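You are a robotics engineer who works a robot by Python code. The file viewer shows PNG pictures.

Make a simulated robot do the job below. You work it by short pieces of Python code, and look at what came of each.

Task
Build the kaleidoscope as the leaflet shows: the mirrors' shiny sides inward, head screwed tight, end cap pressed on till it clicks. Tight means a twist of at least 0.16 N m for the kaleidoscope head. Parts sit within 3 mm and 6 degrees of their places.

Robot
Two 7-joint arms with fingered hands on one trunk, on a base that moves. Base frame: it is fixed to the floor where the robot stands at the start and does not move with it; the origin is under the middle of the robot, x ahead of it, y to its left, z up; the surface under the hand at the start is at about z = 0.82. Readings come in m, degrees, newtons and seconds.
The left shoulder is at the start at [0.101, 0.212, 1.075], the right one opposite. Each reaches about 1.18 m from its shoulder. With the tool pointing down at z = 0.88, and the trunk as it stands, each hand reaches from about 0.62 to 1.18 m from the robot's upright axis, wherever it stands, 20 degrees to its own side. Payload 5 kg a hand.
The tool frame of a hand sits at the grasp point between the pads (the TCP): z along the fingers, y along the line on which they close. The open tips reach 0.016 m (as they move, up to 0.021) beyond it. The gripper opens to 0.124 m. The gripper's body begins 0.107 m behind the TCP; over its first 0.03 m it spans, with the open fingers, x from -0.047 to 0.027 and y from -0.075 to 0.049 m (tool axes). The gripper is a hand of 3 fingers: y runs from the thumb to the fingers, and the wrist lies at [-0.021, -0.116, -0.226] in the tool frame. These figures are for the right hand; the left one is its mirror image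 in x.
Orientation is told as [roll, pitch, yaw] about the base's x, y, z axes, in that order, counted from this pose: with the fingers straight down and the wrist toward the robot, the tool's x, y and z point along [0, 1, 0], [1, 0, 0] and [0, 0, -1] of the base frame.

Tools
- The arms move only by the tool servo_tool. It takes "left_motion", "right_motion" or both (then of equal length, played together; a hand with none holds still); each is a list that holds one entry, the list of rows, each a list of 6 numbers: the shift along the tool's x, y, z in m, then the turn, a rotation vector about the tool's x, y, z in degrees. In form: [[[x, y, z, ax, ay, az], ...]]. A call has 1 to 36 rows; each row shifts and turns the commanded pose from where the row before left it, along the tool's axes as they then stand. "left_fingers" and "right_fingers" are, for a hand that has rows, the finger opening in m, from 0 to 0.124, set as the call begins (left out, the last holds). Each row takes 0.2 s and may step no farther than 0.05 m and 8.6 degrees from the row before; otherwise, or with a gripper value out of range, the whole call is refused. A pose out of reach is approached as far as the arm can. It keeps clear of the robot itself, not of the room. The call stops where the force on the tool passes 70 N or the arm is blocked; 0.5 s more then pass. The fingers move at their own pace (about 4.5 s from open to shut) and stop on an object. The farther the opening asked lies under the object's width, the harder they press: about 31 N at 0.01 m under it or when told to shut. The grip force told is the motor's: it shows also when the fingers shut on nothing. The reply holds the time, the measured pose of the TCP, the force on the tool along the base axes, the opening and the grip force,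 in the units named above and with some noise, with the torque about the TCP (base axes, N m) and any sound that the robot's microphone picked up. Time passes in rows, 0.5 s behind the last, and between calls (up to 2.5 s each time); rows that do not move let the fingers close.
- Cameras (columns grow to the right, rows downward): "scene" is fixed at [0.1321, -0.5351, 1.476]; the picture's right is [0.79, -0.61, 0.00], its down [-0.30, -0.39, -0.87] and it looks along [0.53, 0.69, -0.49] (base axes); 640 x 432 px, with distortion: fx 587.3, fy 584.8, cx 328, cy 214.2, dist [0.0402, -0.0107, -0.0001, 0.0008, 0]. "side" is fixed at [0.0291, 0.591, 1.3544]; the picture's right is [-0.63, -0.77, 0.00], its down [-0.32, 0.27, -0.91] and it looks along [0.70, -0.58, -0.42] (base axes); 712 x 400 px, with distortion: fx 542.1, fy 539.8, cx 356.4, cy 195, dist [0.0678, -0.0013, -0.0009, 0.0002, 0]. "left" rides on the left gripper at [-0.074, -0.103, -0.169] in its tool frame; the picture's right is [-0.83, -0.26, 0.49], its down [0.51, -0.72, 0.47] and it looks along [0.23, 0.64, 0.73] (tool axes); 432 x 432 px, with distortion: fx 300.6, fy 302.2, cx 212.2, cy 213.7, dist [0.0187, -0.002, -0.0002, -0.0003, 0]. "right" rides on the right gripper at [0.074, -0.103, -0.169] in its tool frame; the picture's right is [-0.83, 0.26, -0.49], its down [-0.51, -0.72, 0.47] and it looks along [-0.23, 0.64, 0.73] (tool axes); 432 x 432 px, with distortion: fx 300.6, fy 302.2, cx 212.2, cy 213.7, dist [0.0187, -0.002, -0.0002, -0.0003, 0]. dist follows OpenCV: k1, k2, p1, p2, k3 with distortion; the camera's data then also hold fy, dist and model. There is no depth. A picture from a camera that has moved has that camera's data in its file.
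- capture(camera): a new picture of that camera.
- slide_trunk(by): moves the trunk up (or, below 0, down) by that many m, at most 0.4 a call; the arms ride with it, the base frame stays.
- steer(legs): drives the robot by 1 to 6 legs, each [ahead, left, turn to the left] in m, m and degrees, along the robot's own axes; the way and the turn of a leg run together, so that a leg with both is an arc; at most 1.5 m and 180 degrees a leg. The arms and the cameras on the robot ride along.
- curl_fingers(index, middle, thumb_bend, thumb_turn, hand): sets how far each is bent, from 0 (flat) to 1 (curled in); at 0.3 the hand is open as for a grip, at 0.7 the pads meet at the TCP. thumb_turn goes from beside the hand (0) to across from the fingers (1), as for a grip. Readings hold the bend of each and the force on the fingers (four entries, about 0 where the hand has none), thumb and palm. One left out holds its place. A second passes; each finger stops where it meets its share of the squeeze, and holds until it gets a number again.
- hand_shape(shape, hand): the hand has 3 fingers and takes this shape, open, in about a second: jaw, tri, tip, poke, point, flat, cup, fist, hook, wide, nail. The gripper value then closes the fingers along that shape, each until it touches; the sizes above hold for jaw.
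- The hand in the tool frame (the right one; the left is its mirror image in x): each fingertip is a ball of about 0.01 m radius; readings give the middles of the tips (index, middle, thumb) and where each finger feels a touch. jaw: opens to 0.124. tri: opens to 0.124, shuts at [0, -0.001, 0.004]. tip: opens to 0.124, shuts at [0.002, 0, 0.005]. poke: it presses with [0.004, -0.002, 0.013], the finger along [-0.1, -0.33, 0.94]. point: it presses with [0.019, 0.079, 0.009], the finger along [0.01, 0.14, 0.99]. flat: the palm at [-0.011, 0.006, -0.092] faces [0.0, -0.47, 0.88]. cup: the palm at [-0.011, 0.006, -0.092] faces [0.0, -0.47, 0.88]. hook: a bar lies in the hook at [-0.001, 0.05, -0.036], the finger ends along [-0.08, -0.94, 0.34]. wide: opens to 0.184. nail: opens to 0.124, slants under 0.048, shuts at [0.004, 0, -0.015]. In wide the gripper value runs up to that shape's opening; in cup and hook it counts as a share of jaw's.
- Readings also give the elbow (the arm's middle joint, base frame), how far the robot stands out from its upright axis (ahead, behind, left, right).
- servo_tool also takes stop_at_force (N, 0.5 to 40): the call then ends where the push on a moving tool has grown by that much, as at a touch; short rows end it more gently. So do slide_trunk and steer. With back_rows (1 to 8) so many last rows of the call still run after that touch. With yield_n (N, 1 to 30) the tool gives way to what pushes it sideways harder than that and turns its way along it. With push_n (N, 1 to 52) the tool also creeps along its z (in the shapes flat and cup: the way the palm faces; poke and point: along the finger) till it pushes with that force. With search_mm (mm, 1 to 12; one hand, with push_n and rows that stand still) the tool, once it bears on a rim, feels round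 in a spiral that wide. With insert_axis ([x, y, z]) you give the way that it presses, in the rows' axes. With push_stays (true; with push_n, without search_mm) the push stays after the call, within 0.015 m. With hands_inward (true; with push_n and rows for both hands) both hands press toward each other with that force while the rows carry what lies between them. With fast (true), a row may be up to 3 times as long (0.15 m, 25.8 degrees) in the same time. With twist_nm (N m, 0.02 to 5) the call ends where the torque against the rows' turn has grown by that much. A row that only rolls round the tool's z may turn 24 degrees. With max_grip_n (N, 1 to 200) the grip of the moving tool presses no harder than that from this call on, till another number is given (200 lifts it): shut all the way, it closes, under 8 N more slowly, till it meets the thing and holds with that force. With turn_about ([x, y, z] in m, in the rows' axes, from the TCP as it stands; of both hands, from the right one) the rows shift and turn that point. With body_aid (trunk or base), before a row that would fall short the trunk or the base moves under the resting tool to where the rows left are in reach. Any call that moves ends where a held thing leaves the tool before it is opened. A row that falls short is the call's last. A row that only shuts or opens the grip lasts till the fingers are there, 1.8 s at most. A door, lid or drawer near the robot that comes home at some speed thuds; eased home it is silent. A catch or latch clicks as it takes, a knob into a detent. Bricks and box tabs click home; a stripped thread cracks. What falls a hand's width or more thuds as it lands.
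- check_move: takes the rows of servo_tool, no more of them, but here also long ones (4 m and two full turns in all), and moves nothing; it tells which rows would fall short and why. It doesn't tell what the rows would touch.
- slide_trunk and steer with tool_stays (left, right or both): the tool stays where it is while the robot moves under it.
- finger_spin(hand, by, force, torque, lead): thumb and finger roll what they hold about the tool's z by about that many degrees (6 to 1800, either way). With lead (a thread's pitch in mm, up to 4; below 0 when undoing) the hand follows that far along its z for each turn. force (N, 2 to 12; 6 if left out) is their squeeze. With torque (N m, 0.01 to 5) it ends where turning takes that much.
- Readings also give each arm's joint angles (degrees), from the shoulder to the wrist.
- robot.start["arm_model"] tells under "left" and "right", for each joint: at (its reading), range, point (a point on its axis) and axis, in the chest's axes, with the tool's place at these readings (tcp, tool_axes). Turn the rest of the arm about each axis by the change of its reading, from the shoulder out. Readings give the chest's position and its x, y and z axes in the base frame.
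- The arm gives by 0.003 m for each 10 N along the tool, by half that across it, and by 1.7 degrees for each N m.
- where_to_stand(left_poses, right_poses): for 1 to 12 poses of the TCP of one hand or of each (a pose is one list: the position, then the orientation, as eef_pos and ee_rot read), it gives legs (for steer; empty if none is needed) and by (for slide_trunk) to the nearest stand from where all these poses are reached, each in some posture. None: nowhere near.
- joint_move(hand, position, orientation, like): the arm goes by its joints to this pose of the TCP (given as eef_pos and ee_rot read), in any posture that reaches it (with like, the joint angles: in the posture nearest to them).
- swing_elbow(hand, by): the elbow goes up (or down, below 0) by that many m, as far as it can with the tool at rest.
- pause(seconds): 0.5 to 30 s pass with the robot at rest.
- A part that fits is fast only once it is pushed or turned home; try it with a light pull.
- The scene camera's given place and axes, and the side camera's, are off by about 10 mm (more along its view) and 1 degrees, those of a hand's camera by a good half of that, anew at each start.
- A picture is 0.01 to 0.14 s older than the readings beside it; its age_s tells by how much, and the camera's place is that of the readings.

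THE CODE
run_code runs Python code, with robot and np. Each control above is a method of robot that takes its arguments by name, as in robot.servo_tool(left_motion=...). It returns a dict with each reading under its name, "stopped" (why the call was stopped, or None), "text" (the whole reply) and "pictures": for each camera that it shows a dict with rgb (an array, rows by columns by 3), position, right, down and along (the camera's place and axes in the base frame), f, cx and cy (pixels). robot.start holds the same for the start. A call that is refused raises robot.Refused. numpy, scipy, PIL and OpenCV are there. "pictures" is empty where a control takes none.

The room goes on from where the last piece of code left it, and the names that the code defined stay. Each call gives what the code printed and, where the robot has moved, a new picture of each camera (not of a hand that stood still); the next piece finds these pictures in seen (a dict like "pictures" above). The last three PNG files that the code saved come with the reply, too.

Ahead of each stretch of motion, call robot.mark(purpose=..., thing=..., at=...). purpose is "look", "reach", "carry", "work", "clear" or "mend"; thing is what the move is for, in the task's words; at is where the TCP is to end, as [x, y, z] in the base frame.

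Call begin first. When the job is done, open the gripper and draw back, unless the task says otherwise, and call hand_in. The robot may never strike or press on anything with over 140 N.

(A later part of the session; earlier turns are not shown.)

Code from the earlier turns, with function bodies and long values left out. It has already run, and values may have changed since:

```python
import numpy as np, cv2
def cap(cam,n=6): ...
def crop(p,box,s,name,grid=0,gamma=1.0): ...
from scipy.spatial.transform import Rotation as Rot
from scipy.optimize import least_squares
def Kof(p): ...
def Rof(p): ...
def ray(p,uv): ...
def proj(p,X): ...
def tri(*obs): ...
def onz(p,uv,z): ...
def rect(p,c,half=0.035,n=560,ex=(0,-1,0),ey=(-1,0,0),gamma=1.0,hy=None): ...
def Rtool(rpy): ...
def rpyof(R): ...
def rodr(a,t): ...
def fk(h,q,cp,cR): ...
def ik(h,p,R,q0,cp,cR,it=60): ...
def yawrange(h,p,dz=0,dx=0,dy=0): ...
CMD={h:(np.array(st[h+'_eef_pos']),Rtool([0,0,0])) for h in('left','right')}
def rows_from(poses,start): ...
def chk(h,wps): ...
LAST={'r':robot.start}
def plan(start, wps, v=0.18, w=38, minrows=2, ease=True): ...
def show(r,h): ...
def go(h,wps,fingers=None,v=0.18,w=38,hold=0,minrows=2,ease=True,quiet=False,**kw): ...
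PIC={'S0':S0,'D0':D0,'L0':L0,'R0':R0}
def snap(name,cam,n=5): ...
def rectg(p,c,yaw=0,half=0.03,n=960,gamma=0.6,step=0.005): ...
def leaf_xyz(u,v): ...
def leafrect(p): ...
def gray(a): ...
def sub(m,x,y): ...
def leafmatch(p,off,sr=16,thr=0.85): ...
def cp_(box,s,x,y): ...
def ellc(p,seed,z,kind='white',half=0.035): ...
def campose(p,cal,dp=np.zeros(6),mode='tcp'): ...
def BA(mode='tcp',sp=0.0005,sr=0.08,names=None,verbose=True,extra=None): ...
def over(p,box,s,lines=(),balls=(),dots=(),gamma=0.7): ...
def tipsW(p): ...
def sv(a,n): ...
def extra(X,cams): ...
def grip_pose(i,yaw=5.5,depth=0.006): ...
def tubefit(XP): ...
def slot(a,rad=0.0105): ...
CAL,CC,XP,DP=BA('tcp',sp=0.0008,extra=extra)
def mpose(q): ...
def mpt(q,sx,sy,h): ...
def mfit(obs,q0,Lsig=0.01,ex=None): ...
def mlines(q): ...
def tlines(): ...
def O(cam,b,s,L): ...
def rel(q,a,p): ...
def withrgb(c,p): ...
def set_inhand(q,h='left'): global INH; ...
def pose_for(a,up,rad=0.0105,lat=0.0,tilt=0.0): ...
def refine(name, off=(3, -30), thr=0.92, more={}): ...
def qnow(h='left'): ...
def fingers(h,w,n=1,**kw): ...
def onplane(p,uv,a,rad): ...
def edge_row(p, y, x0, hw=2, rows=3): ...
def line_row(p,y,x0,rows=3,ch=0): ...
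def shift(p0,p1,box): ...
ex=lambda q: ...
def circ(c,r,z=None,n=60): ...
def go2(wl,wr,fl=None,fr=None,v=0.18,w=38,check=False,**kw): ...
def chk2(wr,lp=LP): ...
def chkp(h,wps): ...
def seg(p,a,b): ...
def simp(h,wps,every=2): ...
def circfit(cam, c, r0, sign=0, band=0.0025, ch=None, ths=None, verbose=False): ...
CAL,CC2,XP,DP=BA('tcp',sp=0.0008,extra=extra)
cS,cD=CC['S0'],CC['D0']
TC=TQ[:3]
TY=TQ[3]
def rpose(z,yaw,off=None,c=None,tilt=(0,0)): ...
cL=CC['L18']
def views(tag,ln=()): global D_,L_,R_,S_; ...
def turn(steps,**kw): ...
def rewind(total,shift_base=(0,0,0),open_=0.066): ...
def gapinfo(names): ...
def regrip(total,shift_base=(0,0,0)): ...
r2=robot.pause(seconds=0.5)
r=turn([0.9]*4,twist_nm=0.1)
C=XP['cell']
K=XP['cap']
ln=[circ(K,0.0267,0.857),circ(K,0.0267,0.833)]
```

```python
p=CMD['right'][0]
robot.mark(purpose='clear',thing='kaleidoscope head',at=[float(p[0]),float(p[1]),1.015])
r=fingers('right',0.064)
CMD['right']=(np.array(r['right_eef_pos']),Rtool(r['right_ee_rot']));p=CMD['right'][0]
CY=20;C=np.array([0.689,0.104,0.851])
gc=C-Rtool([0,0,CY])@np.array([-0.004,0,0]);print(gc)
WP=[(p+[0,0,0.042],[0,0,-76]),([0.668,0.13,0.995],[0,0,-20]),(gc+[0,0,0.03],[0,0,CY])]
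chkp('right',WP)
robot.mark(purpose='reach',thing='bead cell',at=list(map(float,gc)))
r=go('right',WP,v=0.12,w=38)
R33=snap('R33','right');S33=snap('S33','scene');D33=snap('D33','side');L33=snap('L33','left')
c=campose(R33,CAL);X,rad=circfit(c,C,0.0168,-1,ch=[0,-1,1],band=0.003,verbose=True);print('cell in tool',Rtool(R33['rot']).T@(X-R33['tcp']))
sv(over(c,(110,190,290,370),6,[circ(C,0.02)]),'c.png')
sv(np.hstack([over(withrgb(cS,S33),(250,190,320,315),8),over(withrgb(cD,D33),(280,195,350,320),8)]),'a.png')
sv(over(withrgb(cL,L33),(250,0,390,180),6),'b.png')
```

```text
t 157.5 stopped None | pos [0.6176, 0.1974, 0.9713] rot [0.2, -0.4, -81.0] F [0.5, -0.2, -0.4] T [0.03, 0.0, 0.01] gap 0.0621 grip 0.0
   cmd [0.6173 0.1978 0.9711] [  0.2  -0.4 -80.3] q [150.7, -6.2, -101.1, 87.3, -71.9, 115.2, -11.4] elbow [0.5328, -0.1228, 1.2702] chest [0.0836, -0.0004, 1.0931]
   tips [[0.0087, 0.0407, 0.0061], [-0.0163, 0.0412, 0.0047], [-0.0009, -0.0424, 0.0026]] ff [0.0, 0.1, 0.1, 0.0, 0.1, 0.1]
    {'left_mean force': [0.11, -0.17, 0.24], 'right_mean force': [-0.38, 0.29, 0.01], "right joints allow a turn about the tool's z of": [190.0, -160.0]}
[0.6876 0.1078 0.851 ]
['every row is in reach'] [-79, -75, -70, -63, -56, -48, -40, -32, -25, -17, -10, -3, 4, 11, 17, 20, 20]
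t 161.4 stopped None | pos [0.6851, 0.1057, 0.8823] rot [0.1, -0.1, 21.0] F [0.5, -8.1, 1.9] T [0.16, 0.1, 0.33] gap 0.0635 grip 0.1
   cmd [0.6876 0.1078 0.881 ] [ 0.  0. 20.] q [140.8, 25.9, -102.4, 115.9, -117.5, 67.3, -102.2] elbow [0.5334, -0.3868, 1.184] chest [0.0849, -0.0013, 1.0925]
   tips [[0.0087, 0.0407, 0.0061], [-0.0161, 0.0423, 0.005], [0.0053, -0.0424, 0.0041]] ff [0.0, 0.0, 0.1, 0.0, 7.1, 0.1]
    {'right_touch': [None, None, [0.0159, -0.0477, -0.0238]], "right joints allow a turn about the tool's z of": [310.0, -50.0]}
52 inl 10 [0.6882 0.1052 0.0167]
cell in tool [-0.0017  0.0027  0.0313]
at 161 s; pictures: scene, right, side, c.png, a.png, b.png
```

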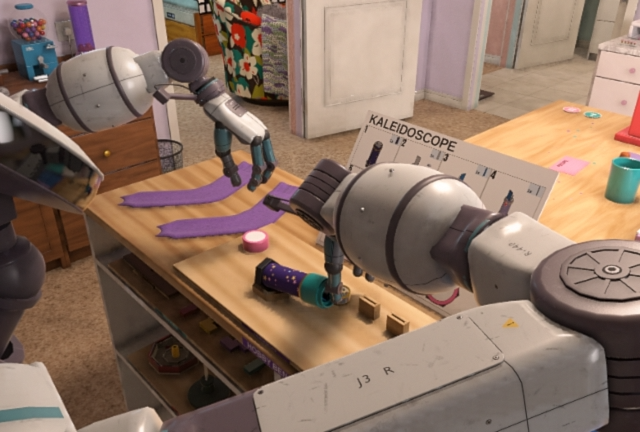

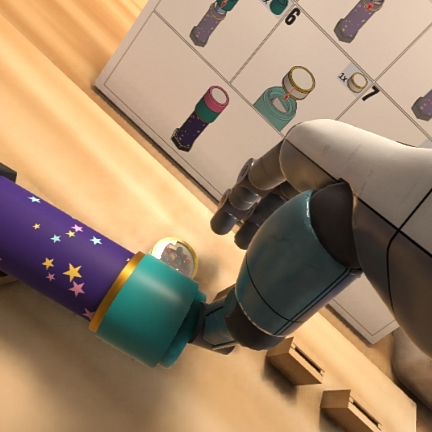

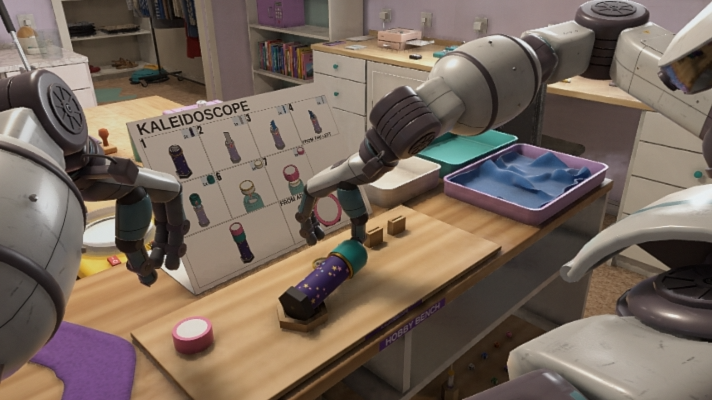

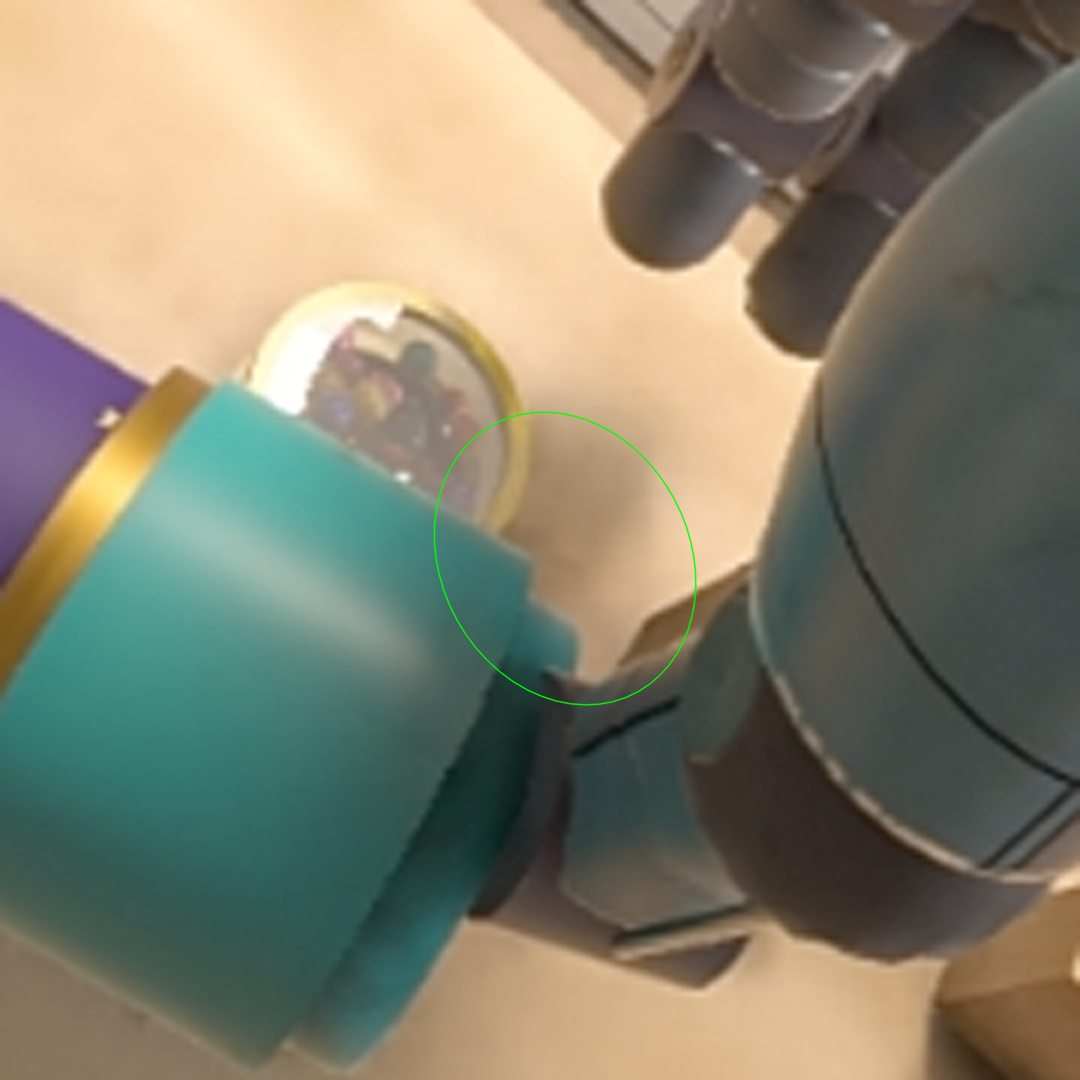

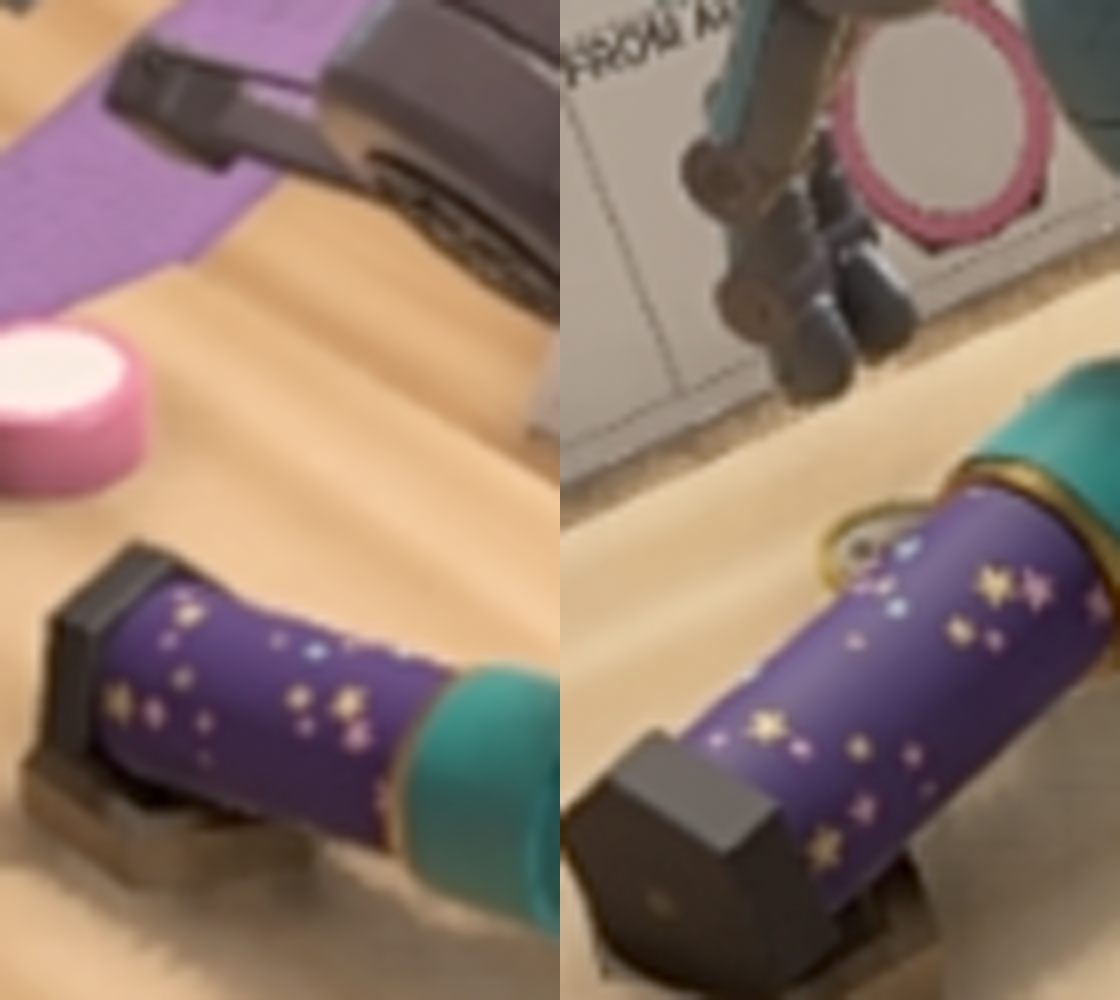

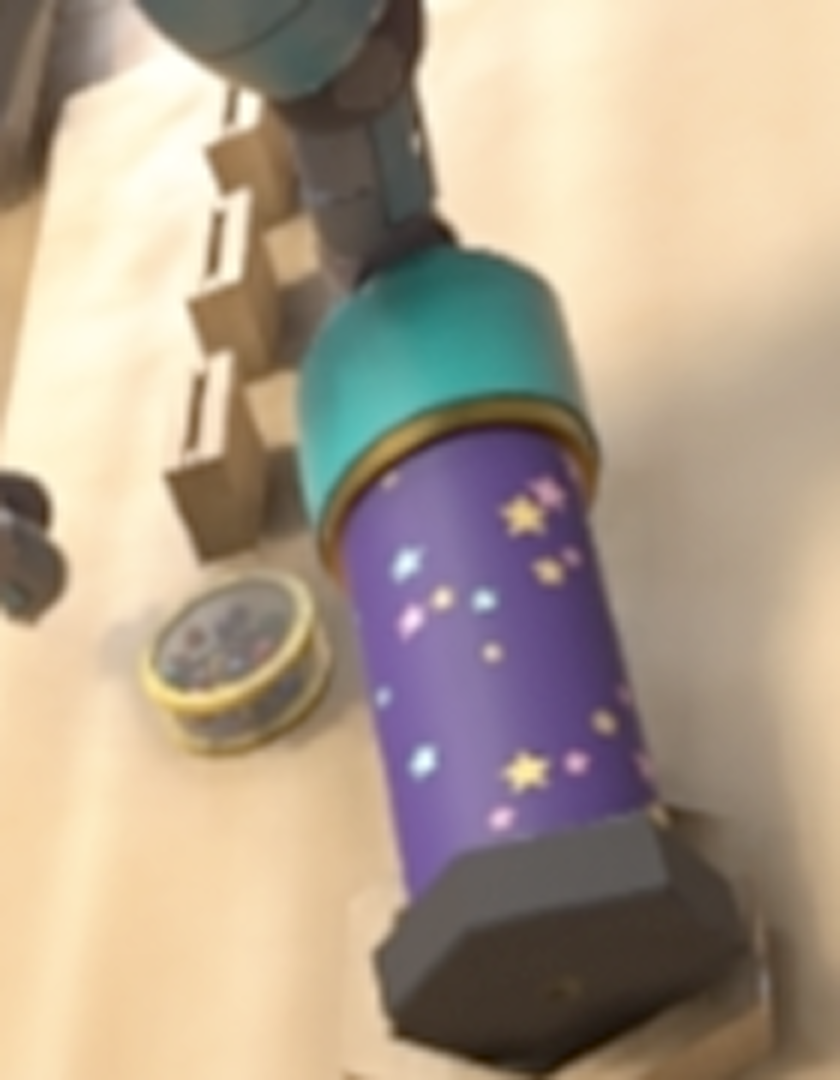

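```python
crop(S33,(235,225,375,335),8,'a.png',10,gamma=0.6)
crop(D33,(265,215,385,345),8,'b.png',10,gamma=0.6)
crop(L33,(230,0,410,320),4,'c.png',20,gamma=0.6)
```

```text
at 161 s; pictures: a.png, b.png, c.png
```

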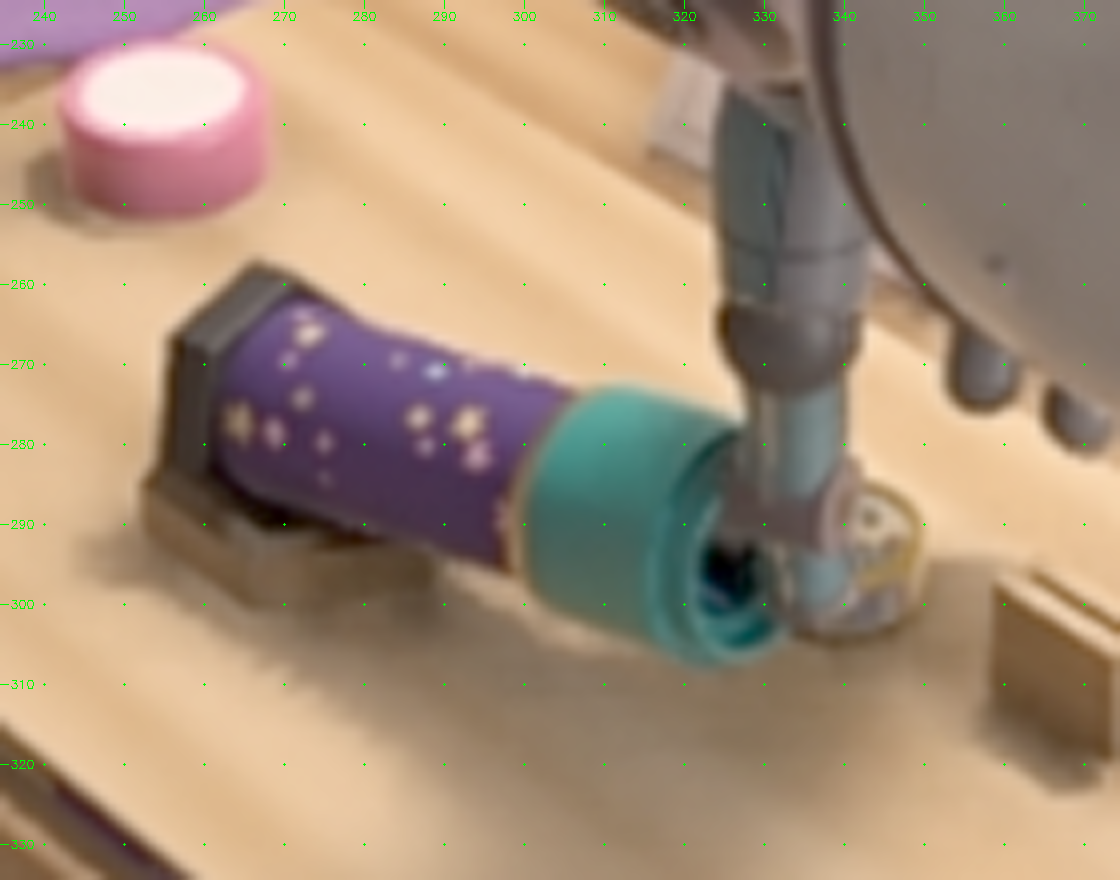

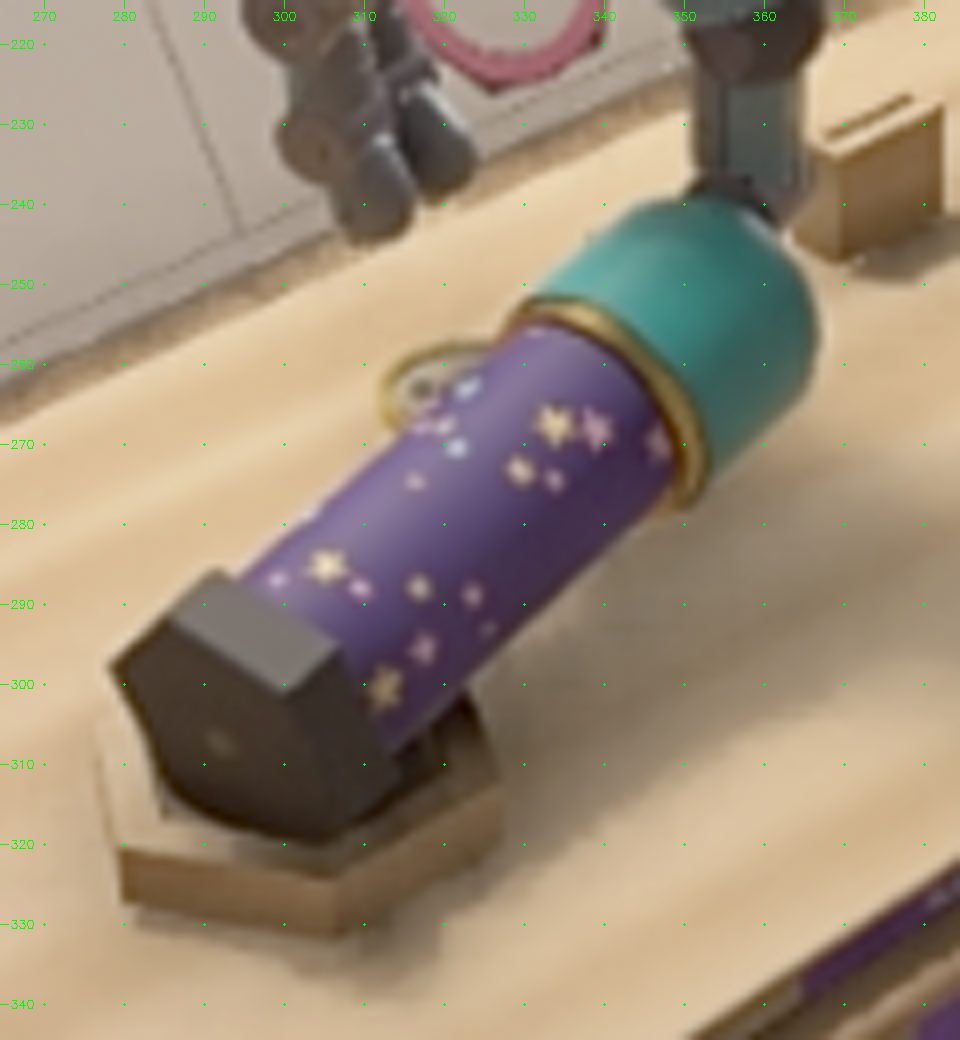

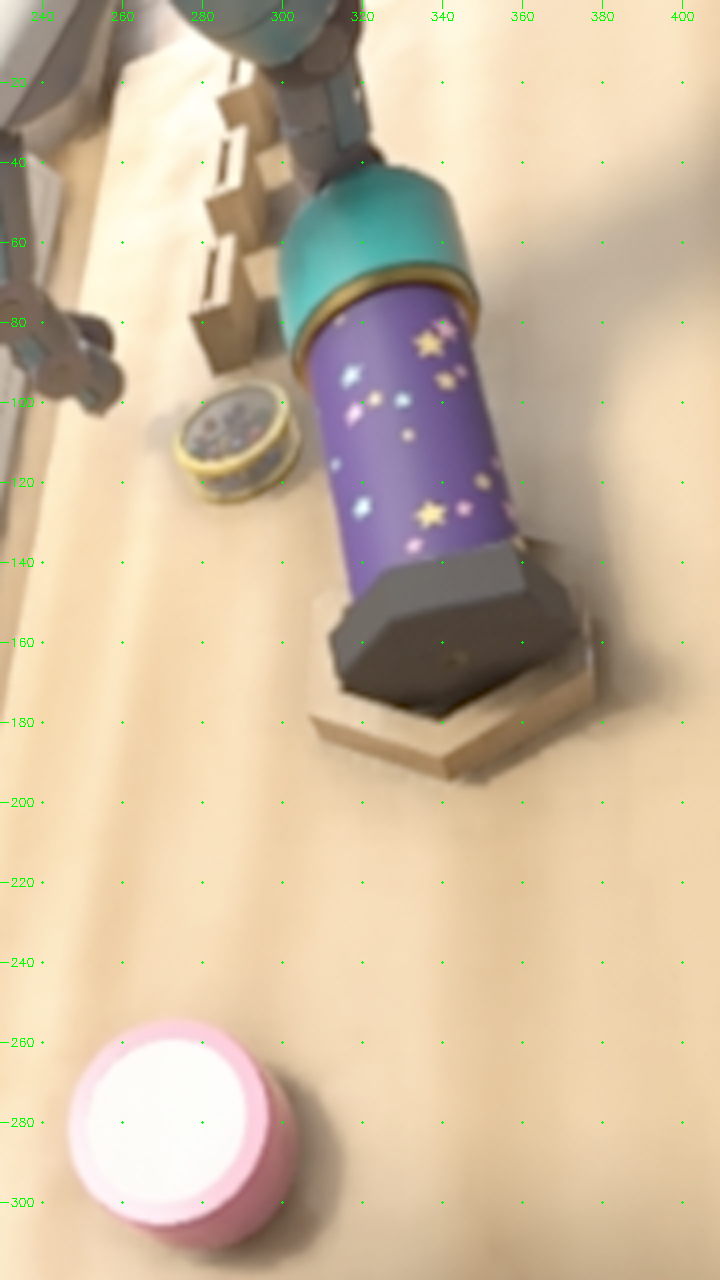

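```python
cL=refine('L33')
bD=((265,215),8);bL=((230,0),4);bS=((235,225),8)
FP={'A':[(cD,bD,108,665),(cL,bL,335,672)],'B':[(cD,bD,170,617),(cL,bL,397,608),(cS,bS,256,260)],'C':[(cD,bD,283,692),(cL,bL,525,590),(cS,bS,168,338)],
'B2':[(cD,bD,217,570),(cL,bL,392,568),(cS,bS,298,283)],'C2':[(cD,bD,333,645),(cL,bL,518,543),(cS,bS,212,358)],'eye':[(cD,bD,218,740),(cL,bL,457,657)],
's1':[(cD,bD,118,850),(cL,bL,447,757)],'s2':[(cD,bD,335,875),(cL,bL,597,665),(cS,bS,142,490)],'s1b':[(cD,bD,122,900),(cL,bL,447,780)],'s3':[(cD,bD,502,785),(cS,bS,245,558)]}
PT={}
for k,v in FP.items():
    PT[k],e=tri(*[(c,cp_(*b,x,y)) for c,b,x,y in v]);print(k,PT[k],e)
print(np.linalg.norm(PT['A']-PT['B']),np.linalg.norm(PT['C']-PT['B']),np.linalg.norm(PT['B']-PT['B2']),np.linalg.norm(PT['s1']-PT['s2']),np.linalg.norm(PT['s3']-PT['s2']))
for nm,c,p,sd in(('L',cL,L33,(271,280)),('D',cD,D33,(191,329))):
    cc=dict(c);cc['rgb']=p['rgb'];uv,rad=ellc(cc,sd,0.857);print('cap',onz(c,uv,0.8569)-XP['cap'])
print('cell',circfit(campose(R33,CAL),C+[-0.002,0.03,0],0.0168,-1,ch=[0,-1,1],band=0.003)[0]-C, onz(cL,cp_(*bL,234,427),0.851)-C)
HR,HH=0.030,0.016
def tubepose(q): return q[:3],Rot.from_rotvec(q[3:6]).as_matrix()@Rot.from_euler('z',TY,degrees=True).as_matrix()
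def hexp(k,r,z): t=np.radians(30+60*k);return np.array([r*np.cos(t),r*np.sin(t),z])
def silh(cam,uv,c,u,rad):
    o,d=ray(cam,uv);n=np.cross(d,u);n/=np.linalg.norm(n);return abs(n@(c-o))-rad
c33=campose(R33,CAL);bR=((110,190),6)
SIL=[(cS,bS,690,403,.0267),(cS,bS,610,637,.0267),(cD,bD,580,250,.0267),(cD,bD,760,440,.0267),(cL,bL,281,300,.0267),(cL,bL,470,260,.0267),(c33,bR,440,503,.0267),(c33,bR,120,992,.0267),(cD,bD,560,600,.022),(cD,bD,350,478,.022),(cL,bL,335,500,.022),(cL,bL,492,420,.022)]
def f(q):
    c,R=tubepose(q);o=[]
    for k,m in dict(A=hexp(0,HR,0),B=hexp(1,HR,0),C=hexp(2,HR,0),B2=hexp(1,HR,HH),C2=hexp(2,HR,HH),eye=np.zeros(3)).items():
        for cam,b,x,y in FP[k]:o+=list((proj(cam,c+R@m)[0]-cp_(*b,x,y))/0.6)
    for cam,b,x,y,rad in SIL:o.append(silh(cam,cp_(*b,x,y),c,R[:,2],rad)/0.0006)
    return o
s=least_squares(f,np.r_[PT['eye'],1.25,0.2,0],x_scale=[1e-3]*3+[0.01]*3,loss='soft_l1');TP=s.x;TB,TR=tubepose(TP);print(TB,TR,np.degrees(np.arccos(TR[2,2])),np.abs(s.fun).max())
def tubelines(c,R):
    th=np.linspace(0,2*np.pi,40);L=[[hexp(k,HR,z) for k in range(7)] for z in(0,HH)]
    for rad,z in((0.022,HH),(0.0267,0.1134),(0.0267,0.150),(0.0235,0.157)):L.append(np.c_[rad*np.cos(th),rad*np.sin(th),z+0*th])
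    return [c+np.array(l)@R.T for l in L]
def f2(q):
    R=Rot.from_euler('z',q[2],degrees=True).as_matrix();o=[]
    for k,m in dict(s1=hexp(1,q[3],q[4]),s2=hexp(2,q[3],q[4]),s3=hexp(3,q[3],q[4]),s1b=hexp(1,q[3],0.8335)).items():
        for cam,b,x,y in FP[k]:o+=list((proj(cam,np.r_[q[:2],0]+R@m)[0]-cp_(*b,x,y))/0.6)
    return o
s=least_squares(f2,[0.61,0.227,6,0.041,0.847],x_scale=[1e-3,1e-3,1,1e-3,1e-3]);SQ=s.x;print('socket',SQ,np.abs(s.fun).max())
def socklines(q):
    R=Rot.from_euler('z',q[2],degrees=True).as_matrix();return [np.r_[q[:2],0]+np.array([hexp(k,r_,z) for k in range(7)])@R.T for r_,z in((q[3],q[4]),(0.031,q[4]))]
ln=tubelines(TB,TR)+socklines(SQ)
sv(over(withrgb(cS,S33),(235,225,375,335),8,ln),'a.png');sv(over(withrgb(cD,D33),(265,215,385,345),8,ln),'b.png');sv(over(cL,(270,20,400,210),6,ln),'c.png')
print([ (TB+TR@hexp(k,HR,0)).round(4) for k in range(6)])
```

```text
L33 3 dp [-0.8  -0.71  0.11] [-0.02  0.   -0.05] max res 1.0
A [0.6273 0.2549 0.8679] [0.0006, 0.0006]
B [0.6072 0.253  0.8895] [0.001, 0.0005, 0.0009]
C [0.5798 0.2465 0.8835] [0.0004, 0.0005, 0.0003]
B2 [0.6104 0.2398 0.8902] [0.001, 0.0009, 0.0005]
C2 [0.5828 0.2327 0.885 ] [0.0014, 0.0012, 0.0008]
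eye [0.5975 0.2505 0.865 ] [0.0002, 0.0002]
s1 [0.601  0.2707 0.8482] [0.0001, 0.0001]
s2 [0.5686 0.2441 0.8478] [0.0011, 0.0014, 0.0008]
s1b [0.6036 0.2693 0.8344] [0.0, 0.0]
s3 [0.5724 0.2053 0.8486] [0.0008, 0.0008]
0.02952621819287269 0.028739163668521327 0.013600007181647809 0.04188325733937091 0.039017004866022637
cap [-0.0038  0.0298  0.    ]
cap [-0.0039  0.0293  0.    ]
cell [-0.0041  0.0299  0.    ] [-0.0075  0.0296  0.    ]
[0.5991 0.248  0.8612] [[ 0.9371  0.2632  0.2291]
 [ 0.1736  0.2179 -0.9604]
 [-0.3027  0.9398  0.1585]] 80.88047370094596 2.9079288645555343
socket [0.6064 0.2281 5.7385 0.0417 0.8478] 2.3515587514071967
[array([0.6274, 0.2557, 0.8674]), array([0.607 , 0.2545, 0.8894]), array([0.5787, 0.2467, 0.8832]), array([0.5708, 0.2402, 0.855 ]), array([0.5912, 0.2414, 0.833 ]), array([0.6195, 0.2492, 0.8392])]
at 161 s; pictures: a.png, b.png, c.png
```

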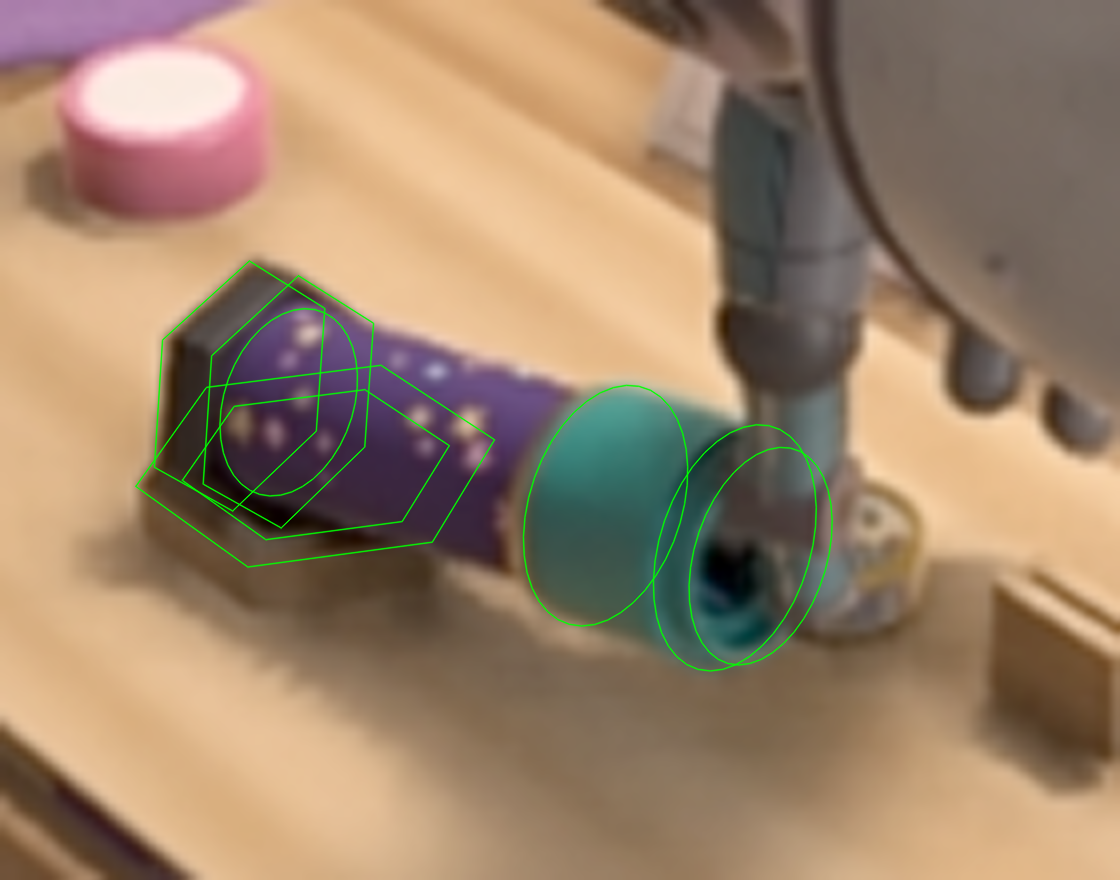

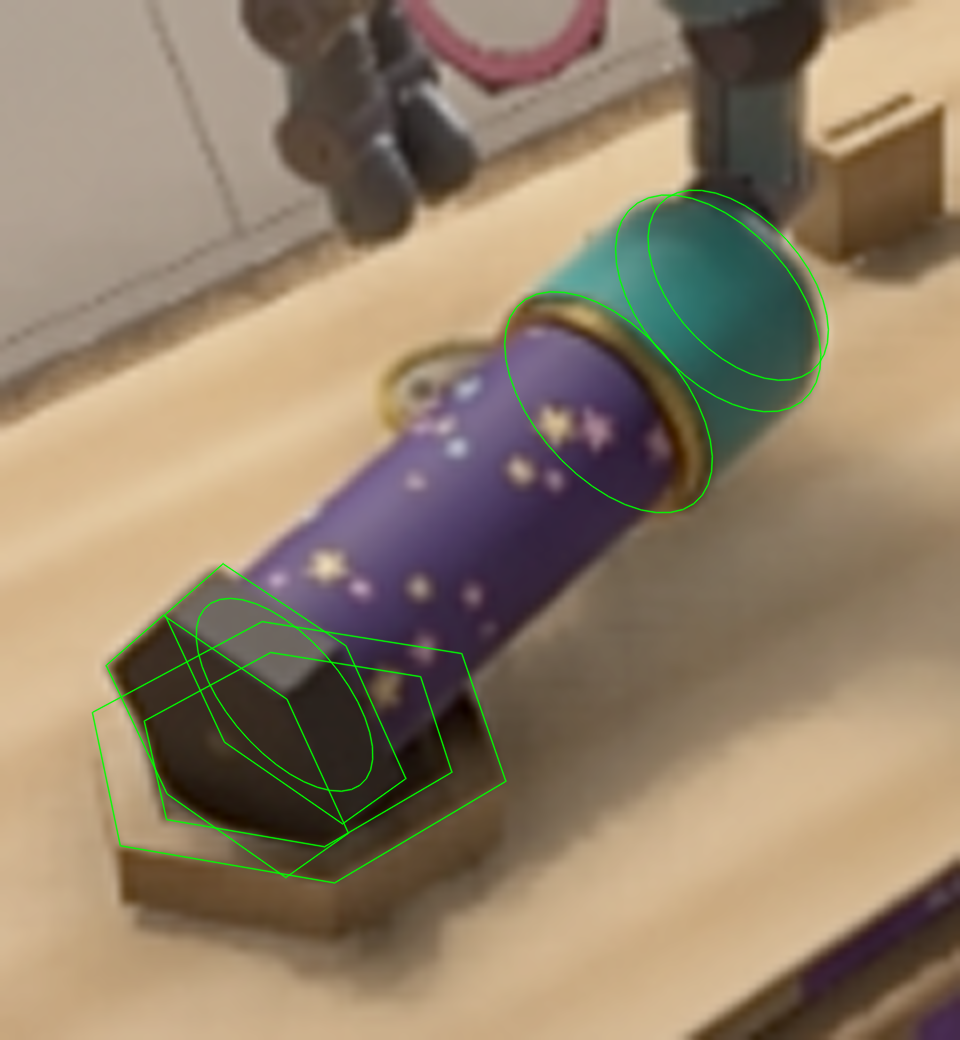

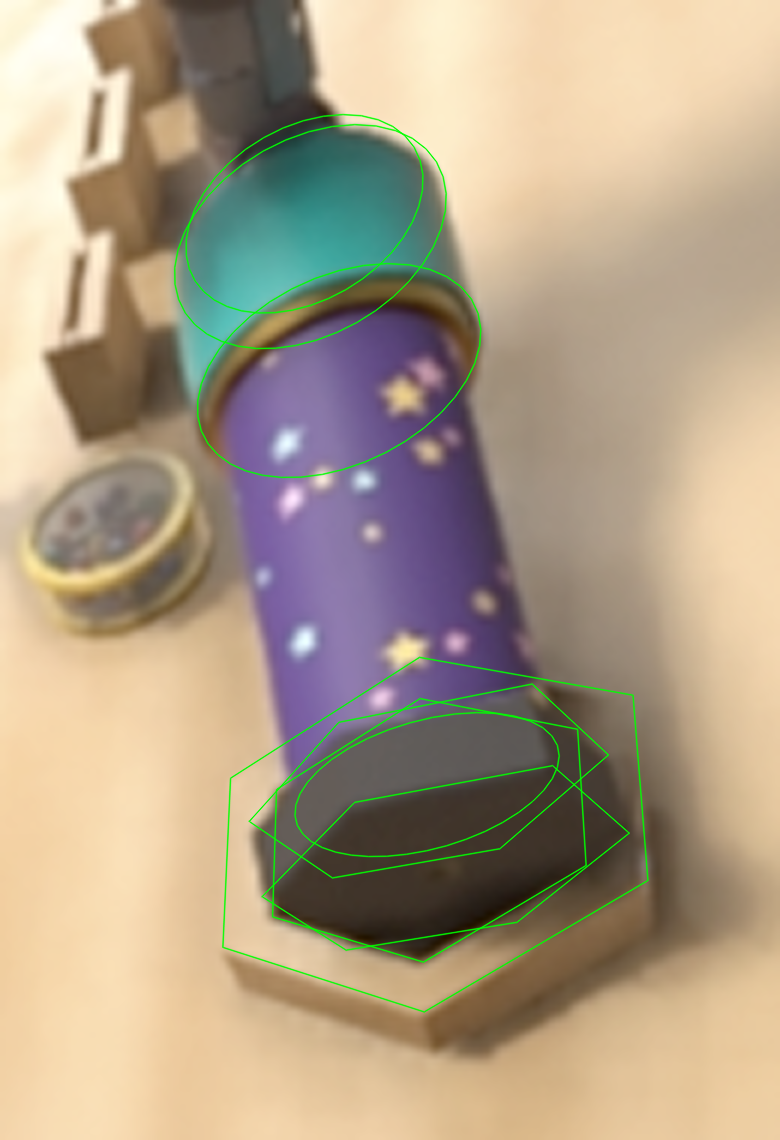

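```python
from scipy.spatial.transform import Slerp
r=LAST['r'];cp1=np.array(r['chest position']);cR1=np.array(r['chest axes']).T
u=TR[:,2];h=np.cross([0,0,1],u);h/=np.linalg.norm(h);dn=np.cross(h,u);dn*=-np.sign(dn[2]);print(u,h,dn)
SC=np.array([TC[0]-0.0040,TC[1]+0.0298,0.8335])
def grasp(s_,al,be):
    a,b=np.radians([al,be]);y=h*np.cos(b)-dn*np.sin(b);d2=dn*np.cos(b)+h*np.sin(b);z=d2*np.sin(a)-u*np.cos(a);R=np.stack([np.cross(y,z),y,z],1)
    return TB+s_*u-R@np.array([0.002,-0.001,0.002]),R
def handcaps(hh,p,R,gap=0.06):
    sg=1 if hh=='right' else -1;g=gap/2+0.01
    L={'thumb':((0,-g,0.004),(0.003,-g-0.012,-0.045),0.014),'thumbbase':((0.003,-g-0.012,-0.05),(0.008,-0.045,-0.11),0.022),'index':((0.008,g,0.004),(0.01,g+0.012,-0.04),0.013),'middle':((-0.016,g,0.004),(-0.02,g+0.015,-0.04),0.013),
       'prox':((-0.005,g+0.012,-0.045),(-0.01,0.03,-0.10),0.028),'palm':((-0.01,0.02,-0.11),(-0.015,-0.07,-0.165),0.036),'wrist':((-0.021,-0.1,-0.205),(-0.021,-0.116,-0.226),0.052),'cam':((0.074,-0.103,-0.169),(0.078,-0.113,-0.18),0.018),'bracket':((0.074,-0.108,-0.175),(-0.021,-0.083,-0.182),0.01)}
    return {k:(p+R@(np.array(a)*[sg,1,1]),p+R@(np.array(b)*[sg,1,1]),rr) for k,(a,b,rr) in L.items()}
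def capd(A,B):
    t=np.linspace(0,1,12)[:,None];a=A[0]+t*(A[1]-A[0]);b=B[0]+t*(B[1]-B[0]);return np.linalg.norm(a[:,None]-b[None],axis=2).min()-A[2]-B[2]
def mind(CA,CB): return min((round(float(capd(a,b)),3),ka,kb) for ka,a in CA.items() for kb,b in CB.items())
def armcaps(hh,q):
    pp,RR,Pj,A=fk(hh,q,cp1,cR1);return {'upper':(Pj[2],Pj[3],0.055),'fore':(Pj[3],Pj[4],0.05),'ball':(Pj[4]+0.4*(Pj[5]-Pj[4]),Pj[4]+0.6*(Pj[5]-Pj[4]),0.07)}
RC=handcaps('right',np.array(r['right_eef_pos']),Rtool(r['right_ee_rot']),0.063);RC.update(armcaps('right',r['right_joint angles']))
def track(hh,q,a,b,n=10):
    sl=Slerp([0,1],Rot.from_matrix([a[1],b[1]]));ok=True
    for t in np.linspace(0,1,n+1)[1:]:
        q,o=ik(hh,a[0]+t*(b[0]-a[0]),sl(t).as_matrix(),q,cp1,cR1);ok&=o
    return q,ok
def upright(G,yaw,up=0.0):
    Rn=Rot.from_euler('z',yaw,degrees=True).as_matrix();D=Rn@TR.T;return SC+[0,0,up]+D@(G[0]-TB),D@G[1]
for s_,al,be in((0.07,81,0),(0.07,81,15),(0.075,80,20),(0.075,75,15),(0.08,80,15),(0.065,85,15),(0.08,85,20)):
    G=grasp(s_,al,be);q,ok=track('left',np.array(r['left_joint angles']),CMD['left'],G)
    print(s_,al,be,G[0],rpyof(G[1]).round(1),ok,q.round(),mind(handcaps('left',*G),RC))
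    for yw in(TY,TY-60):
        U=upright(G,yw);q2,ok2=track('left',q,G,U);hc=handcaps('left',*U,0.06);hc.update(armcaps('left',q2))
        print('    ',round(yw),ok2,q2.round(),'low',min((round(float(min(a[2],b[2])-rr),3),k) for k,(a,b,rr) in hc.items()),'cam',hc['cam'][0].round(2),'elbow',hc['fore'][0].round(2),'cam-ball',capd(hc['cam'],hc['ball']).round(3))
```

```text
[ 0.2291 -0.9604  0.1585] [ 0.9727  0.232  -0.    ] [ 0.0368 -0.1542 -0.9874]
0.07 81 0 [0.6166 0.179  0.8743] [-0.1  0.  13.4] True [ 108.   56.  -67.  138.   51. -102.   85.] (-0.014, 'wrist', 'cam')
     6 False [ 163.   98. -147.  140.  -14.  -16.  172.] low (0.865, 'wrist') cam [0.45 0.33 1.01] elbow [0.08 0.69 1.03] cam-ball 0.105
     -54 True [ 78.  70. -49. 102. 157. -62.  -5.] low (0.856, 'ball') cam [0.62 0.41 1.01] elbow [0.24 0.65 0.95] cam-ball 0.066
0.07 81 15 [0.6161 0.1789 0.8745] [ -0.4 -14.8  15.8] False [ 104.   55.  -69.  144.   31. -106.   88.] (0.008, 'palm', 'cam')
     6 False [ 18.  76.  -6. 144. -22. -38. 172.] low (0.851, 'ball') cam [0.43 0.29 1.01] elbow [0.1  0.67 0.96] cam-ball 0.114
     -54 False [ 71.  78. -48. 112. 164. -43. -10.] low (0.865, 'wrist') cam [0.57 0.41 1.01] elbow [0.19 0.67 0.99] cam-ball 0.074
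0.075 80 20 [0.6171 0.1741 0.8753] [  0.3 -19.7  16.7] False [ 106.   53.  -73.  144.   25. -109.   90.] (0.009, 'palm', 'cam')
     6 False [ 25.  76. -14. 144. -22. -44. 171.] low (0.847, 'ball') cam [0.43 0.27 1.01] elbow [0.11 0.67 0.95] cam-ball 0.121
     -54 False [ 64.  80. -42. 115. 164. -37.  -9.] low (0.874, 'wrist') cam [0.55 0.4  1.01] elbow [0.17 0.68 1.  ] cam-ball 0.079
0.075 75 15 [0.6174 0.174  0.8751] [  5.6 -14.8  15.8] True [ 105.   50.  -70.  143.   30. -114.   86.] (-0.004, 'palm', 'cam')
     6 False [ 25.  84. -12. 144. -16. -40. 172.] low (0.881, 'middle') cam [0.44 0.28 1.03] elbow [0.12 0.69 1.02] cam-ball 0.117
     -54 True [ 75.  79. -50. 113. 158. -42.  -6.] low (0.881, 'middle') cam [0.57 0.4  1.03] elbow [0.19 0.68 1.01] cam-ball 0.078
0.08 80 15 [0.6184 0.1693 0.876 ] [  0.6 -14.8  15.8] True [ 104.   53.  -69.  144.   31. -109.   88.] (-0.001, 'palm', 'cam')
     6 False [ 18.  78.  -5. 144. -20. -38. 172.] low (0.864, 'ball') cam [0.43 0.28 1.02] elbow [0.1  0.68 0.97] cam-ball 0.116
     -54 True [ 74.  79. -51. 112. 164. -43.  -9.] low (0.879, 'wrist') cam [0.57 0.41 1.02] elbow [0.19 0.67 1.  ] cam-ball 0.075
0.065 85 15 [0.6149 0.1839 0.8738] [ -4.4 -14.8  15.8] False [ 105.   59.  -69.  144.   33. -100.   90.] (0.019, 'palm', 'cam')
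     6 False [ 16.  70.  -5. 144. -25. -37. 172.] low (0.827, 'ball') cam [0.43 0.29 0.99] elbow [0.08 0.66 0.92] cam-ball 0.111
     -54 False [ 61.  75. -39. 111. 164. -45.  -9.] low (0.843, 'ball') cam [0.57 0.42 0.99] elbow [0.19 0.67 0.96] cam-ball 0.074
0.08 85 20 [0.6182 0.1694 0.8762] [ -4.7 -19.7  16.7] False [ 107.   55.  -74.  144.   26. -103.   93.] (0.014, 'palm', 'cam')
     6 False [ 21.  69.  -9. 144. -26. -41. 171.] low (0.823, 'ball') cam [0.42 0.28 1.  ] elbow [0.09 0.66 0.9 ] cam-ball 0.12
     -54 False [ 53.  77. -30. 114. 164. -39.  -7.] low (0.856, 'ball') cam [0.56 0.41 1.  ] elbow [0.17 0.67 0.97] cam-ball 0.079
at 161 s; pictures: none, as the robot has not moved
```

```python
def graspR(s_,al,be):
    a,b=np.radians([al,be]);y=h*np.cos(b)-dn*np.sin(b);d2=dn*np.cos(b)+h*np.sin(b);z=d2*np.sin(a)-u*np.cos(a);R=np.stack([np.cross(y,z),y,z],1)
    return TB+s_*u-R@np.array([-0.004,-0.0005,0.004]),R
PIN=(TB+TR@((hexp(1,HR,0.0075)+hexp(2,HR,0.0075))/2)+[0,0,0.013],Rtool([0,0,-76]));print(PIN[0])
ql,ok=track('left',np.array(r['left_joint angles']),CMD['left'],PIN);LC=handcaps('left',*PIN,0.0);LC.update(armcaps('left',ql))
print(ok,ql.round(),mind(LC,RC),'low',sorted((round(float(min(a[2],b[2])-rr),3),k) for k,(a,b,rr) in LC.items())[:5],LC['fore'][0])
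for s_,al,be in((0.132,20,0),(0.132,25,0),(0.132,30,0),(0.132,25,10),(0.132,30,15),(0.132,15,0),(0.132,15,-10),(0.132,10,-15)):
    G=graspR(s_,al,be);q,ok=track('right',np.array(r['right_joint angles']),CMD['right'],G);hc=handcaps('right',*G,0.07);hc.update(armcaps('right',q))
    print(s_,al,be,G[0],rpyof(G[1]).round(1),ok,q.round(),mind(hc,LC),[(round(float(min(a[2],b[2])-rr),3),k) for k,(a,b,rr) in hc.items() if k in('middle','prox','wrist','ball','fore')],hc['fore'][0].round(2))
    for yw in(TY,TY+60):
        U=upright(G,yw);q2,ok2=track('right',q,G,U);hc=handcaps('right',*U,0.06);hc.update(armcaps('right',q2))
        print('    ',round(yw),ok2,q2.round(),rpyof(U[1]).round(),'elbow',hc['fore'][0].round(2))
```

```text
[0.5946 0.2434 0.9005]
True [104.  72. -59. 122. 107. -70. -30.] (0.054, 'palm', 'cam') low [(0.882, 'thumb'), (0.883, 'index'), (0.883, 'middle'), (0.917, 'prox'), (0.928, 'thumbbase')] [0.2707 0.6565 1.0327]
0.132 20 0 [0.6302 0.1198 0.8876] [60.9  0.  13.4] True [ 110.   46.  -86.  125. -136.   28.  -73.] (0.08, 'index', 'prox') [(0.859, 'middle'), (0.877, 'prox'), (0.917, 'wrist'), (0.927, 'fore'), (0.908, 'ball')] [ 0.44 -0.53  0.98]
     6 True [ 154.    1. -100.  108. -106.   86. -102.] [-20.   0.  24.] elbow [ 0.53 -0.19  1.29]
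     66 True [ 162.   14. -112.  115.  -97.   35. -158.] [-20.   0.  84.] elbow [ 0.49 -0.29  1.35]
0.132 25 0 [0.6301 0.1203 0.8877] [55.9  0.  13.4] True [ 114.   46.  -88.  126. -134.   32.  -74.] (0.08, 'index', 'prox') [(0.859, 'middle'), (0.881, 'prox'), (0.933, 'wrist'), (0.948, 'fore'), (0.927, 'ball')] [ 0.45 -0.53  1.01]
     6 True [ 155.   -1. -101.  107. -106.   89. -103.] [-25.   0.  24.] elbow [ 0.53 -0.17  1.3 ]
     66 True [ 160.   14. -109.  117. -106.   40. -153.] [-25.   0.  84.] elbow [ 0.5  -0.3   1.33]
0.132 30 0 [0.63   0.1207 0.8877] [50.9  0.  13.4] True [ 118.   44.  -90.  126. -132.   36.  -76.] (0.079, 'index', 'prox') [(0.86, 'middle'), (0.884, 'prox'), (0.949, 'wrist'), (0.968, 'fore'), (0.945, 'ball')] [ 0.46 -0.52  1.03]
     6 True [ 156.   -4. -102.  106. -106.   92. -105.] [-30.   0.  24.] elbow [ 0.52 -0.15  1.31]
     66 True [ 159.   14. -108.  119. -114.   44. -149.] [-30.   0.  84.] elbow [ 0.51 -0.29  1.32]
0.132 25 10 [0.6292 0.12   0.8877] [55.7 -9.9 15. ] True [ 109.   46.  -85.  127. -147.   29.  -73.] (0.075, 'index', 'prox') [(0.867, 'middle'), (0.89, 'prox'), (0.915, 'wrist'), (0.921, 'fore'), (0.903, 'ball')] [ 0.44 -0.54  0.98]
     6 True [ 155.    1. -101.  111. -109.   82. -109.] [-25.   0.  34.] elbow [ 0.52 -0.19  1.31]
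     66 True [ 170.   11. -120.  116.  -94.   21. -167.] [-25.   0.  94.] elbow [ 0.46 -0.27  1.4 ]
0.132 30 15 [0.6286 0.1204 0.8877] [ 50.6 -14.8  15.8] True [ 111.   46.  -87.  129. -153.   32.  -74.] (0.072, 'index', 'prox') [(0.872, 'middle'), (0.898, 'prox'), (0.92, 'wrist'), (0.928, 'fore'), (0.909, 'ball')] [ 0.45 -0.53  0.98]
     6 True [ 157.    1. -102.  112. -111.   81. -113.] [-30.   0.  39.] elbow [ 0.52 -0.18  1.31]
     66 True [ 170.   12. -120.  118. -103.   19. -164.] [-30.   0.  99.] elbow [ 0.46 -0.28  1.39]
0.132 15 0 [0.6303 0.1193 0.8874] [65.9  0.  13.4] True [ 106.   47.  -84.  125. -138.   24.  -71.] (0.081, 'index', 'prox') [(0.858, 'middle'), (0.873, 'prox'), (0.9, 'wrist'), (0.905, 'fore'), (0.887, 'ball')] [ 0.43 -0.54  0.96]
     6 True [ 153.    4.  -99.  110. -107.   83. -100.] [-15.   0.  24.] elbow [ 0.53 -0.21  1.29]
     66 True [ 165.   12. -115.  113.  -84.   29. -166.] [-15.  -0.  84.] elbow [ 0.48 -0.28  1.37]
0.132 15 -10 [0.6311 0.1195 0.8872] [65.7  9.9 11.8] True [ 111.   46.  -86.  124. -127.   28.  -70.] (0.08, 'thumb', 'prox') [(0.851, 'middle'), (0.863, 'prox'), (0.916, 'wrist'), (0.929, 'fore'), (0.909, 'ball')] [ 0.44 -0.53  0.99]
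     6 True [ 152.    1.  -98.  107. -105.   89.  -93.] [-15.   0.  14.] elbow [ 0.53 -0.19  1.28]
     66 True [ 154.   15. -103.  114. -100.   47. -149.] [-15.   0.  74.] elbow [ 0.52 -0.3   1.29]
0.132 10 -15 [0.6316 0.1191 0.8869] [70.6 14.8 11. ] True [ 109.   47.  -85.  124. -125.   26.  -67.] (0.078, 'thumb', 'prox') [(0.847, 'middle'), (0.854, 'prox'), (0.907, 'wrist'), (0.918, 'fore'), (0.899, 'ball')] [ 0.44 -0.54  0.98]
     6 True [ 151.    3.  -97.  108. -105.   90.  -87.] [-10.   0.   9.] elbow [ 0.54 -0.2   1.27]
     66 True [ 152.   16. -101.  113.  -97.   49. -146.] [-10.   0.  69.] elbow [ 0.53 -0.31  1.28]
at 161 s; pictures: none, as the robot has not moved
```

```python
pin=PIN[0]+0.002*u*[1,1,0]-Rtool([0,0,-76])@np.array([0.001,0,0])
CMD['left']=(np.array([0.66,0.41,0.97]),Rtool([0,0,-55]))
WP=[(pin+[0.01,0.03,0.04],[0,0,-73]),(pin+[0,0,0.012],[0,0,-76])]
chkp('left',WP)
robot.mark(purpose='mend',thing='kaleidoscope tube',at=list(map(float,pin)))
r=go('left',WP,fingers=0.0,v=0.13);show(r,'right')
def views2(tag,ln=()):
    global L_,R_,S_,D_
    L_=snap('L'+tag,'left');R_=snap('R'+tag,'right');S_=snap('S'+tag,'scene');D_=snap('D'+tag,'side')
    sv(over(withrgb(cS,S_),(225,205,385,335),7,ln,gamma=0.6),'a.png');sv(over(withrgb(cD,D_),(245,205,395,345),7,ln,gamma=0.6),'b.png')
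views2('34')
```

```text
['every row is in reach'] [-57, -62, -67, -72, -74, -76, -76]
t 163.7 stopped None | pos [0.5928, 0.2414, 0.9112] rot [-0.1, 0.2, -76.2] F [0.1, 0.0, 0.4] T [0.03, 0.03, -0.01] gap 0.0001 grip 3.1
   cmd [0.5941 0.2412 0.9125] [  0.   0. -76.] q [104.3, 71.4, -56.9, 121.9, 107.6, -71.1, -28.4] elbow [0.2756, 0.6556, 1.0294] chest [0.0841, -0.0003, 1.0943]
   tips [[-0.0087, 0.0062, 0.0045], [0.0158, 0.0039, 0.0044], [0.0009, -0.0094, 0.0027]] ff [0.0, 0.1, 0.0, 0.1, 0.0, 0.0]
    {'right_touch': [None, None, [0.0124, -0.0499, -0.0235]], "left joints allow a turn about the tool's z of": [160.0, -120.0]}
t 163.7 stopped None | pos [0.6877, 0.1077, 0.8805] rot [0.1, 0.0, 20.1] F [-0.3, -1.9, 0.8] T [0.0, 0.0, 0.09] gap 0.0639 grip 0.1
   cmd [0.6876 0.1078 0.881 ] [ 0.  0. 20.] q [140.8, 25.5, -102.4, 115.9, -117.9, 67.9, -101.0] elbow [0.5354, -0.3845, 1.1851] chest [0.0841, -0.0003, 1.0943]
   tips [[0.0087, 0.0407, 0.0061], [-0.0161, 0.0423, 0.005], [0.0009, -0.0424, 0.0045]] ff [0.0, 0.0, 0.0, 0.0, 1.6, 0.1]
    {'right_touch': [None, None, [0.0124, -0.0499, -0.0235]], "left joints allow a turn about the tool's z of": [160.0, -120.0]}
at 164 s; pictures: scene, left, side, a.png, b.png
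```

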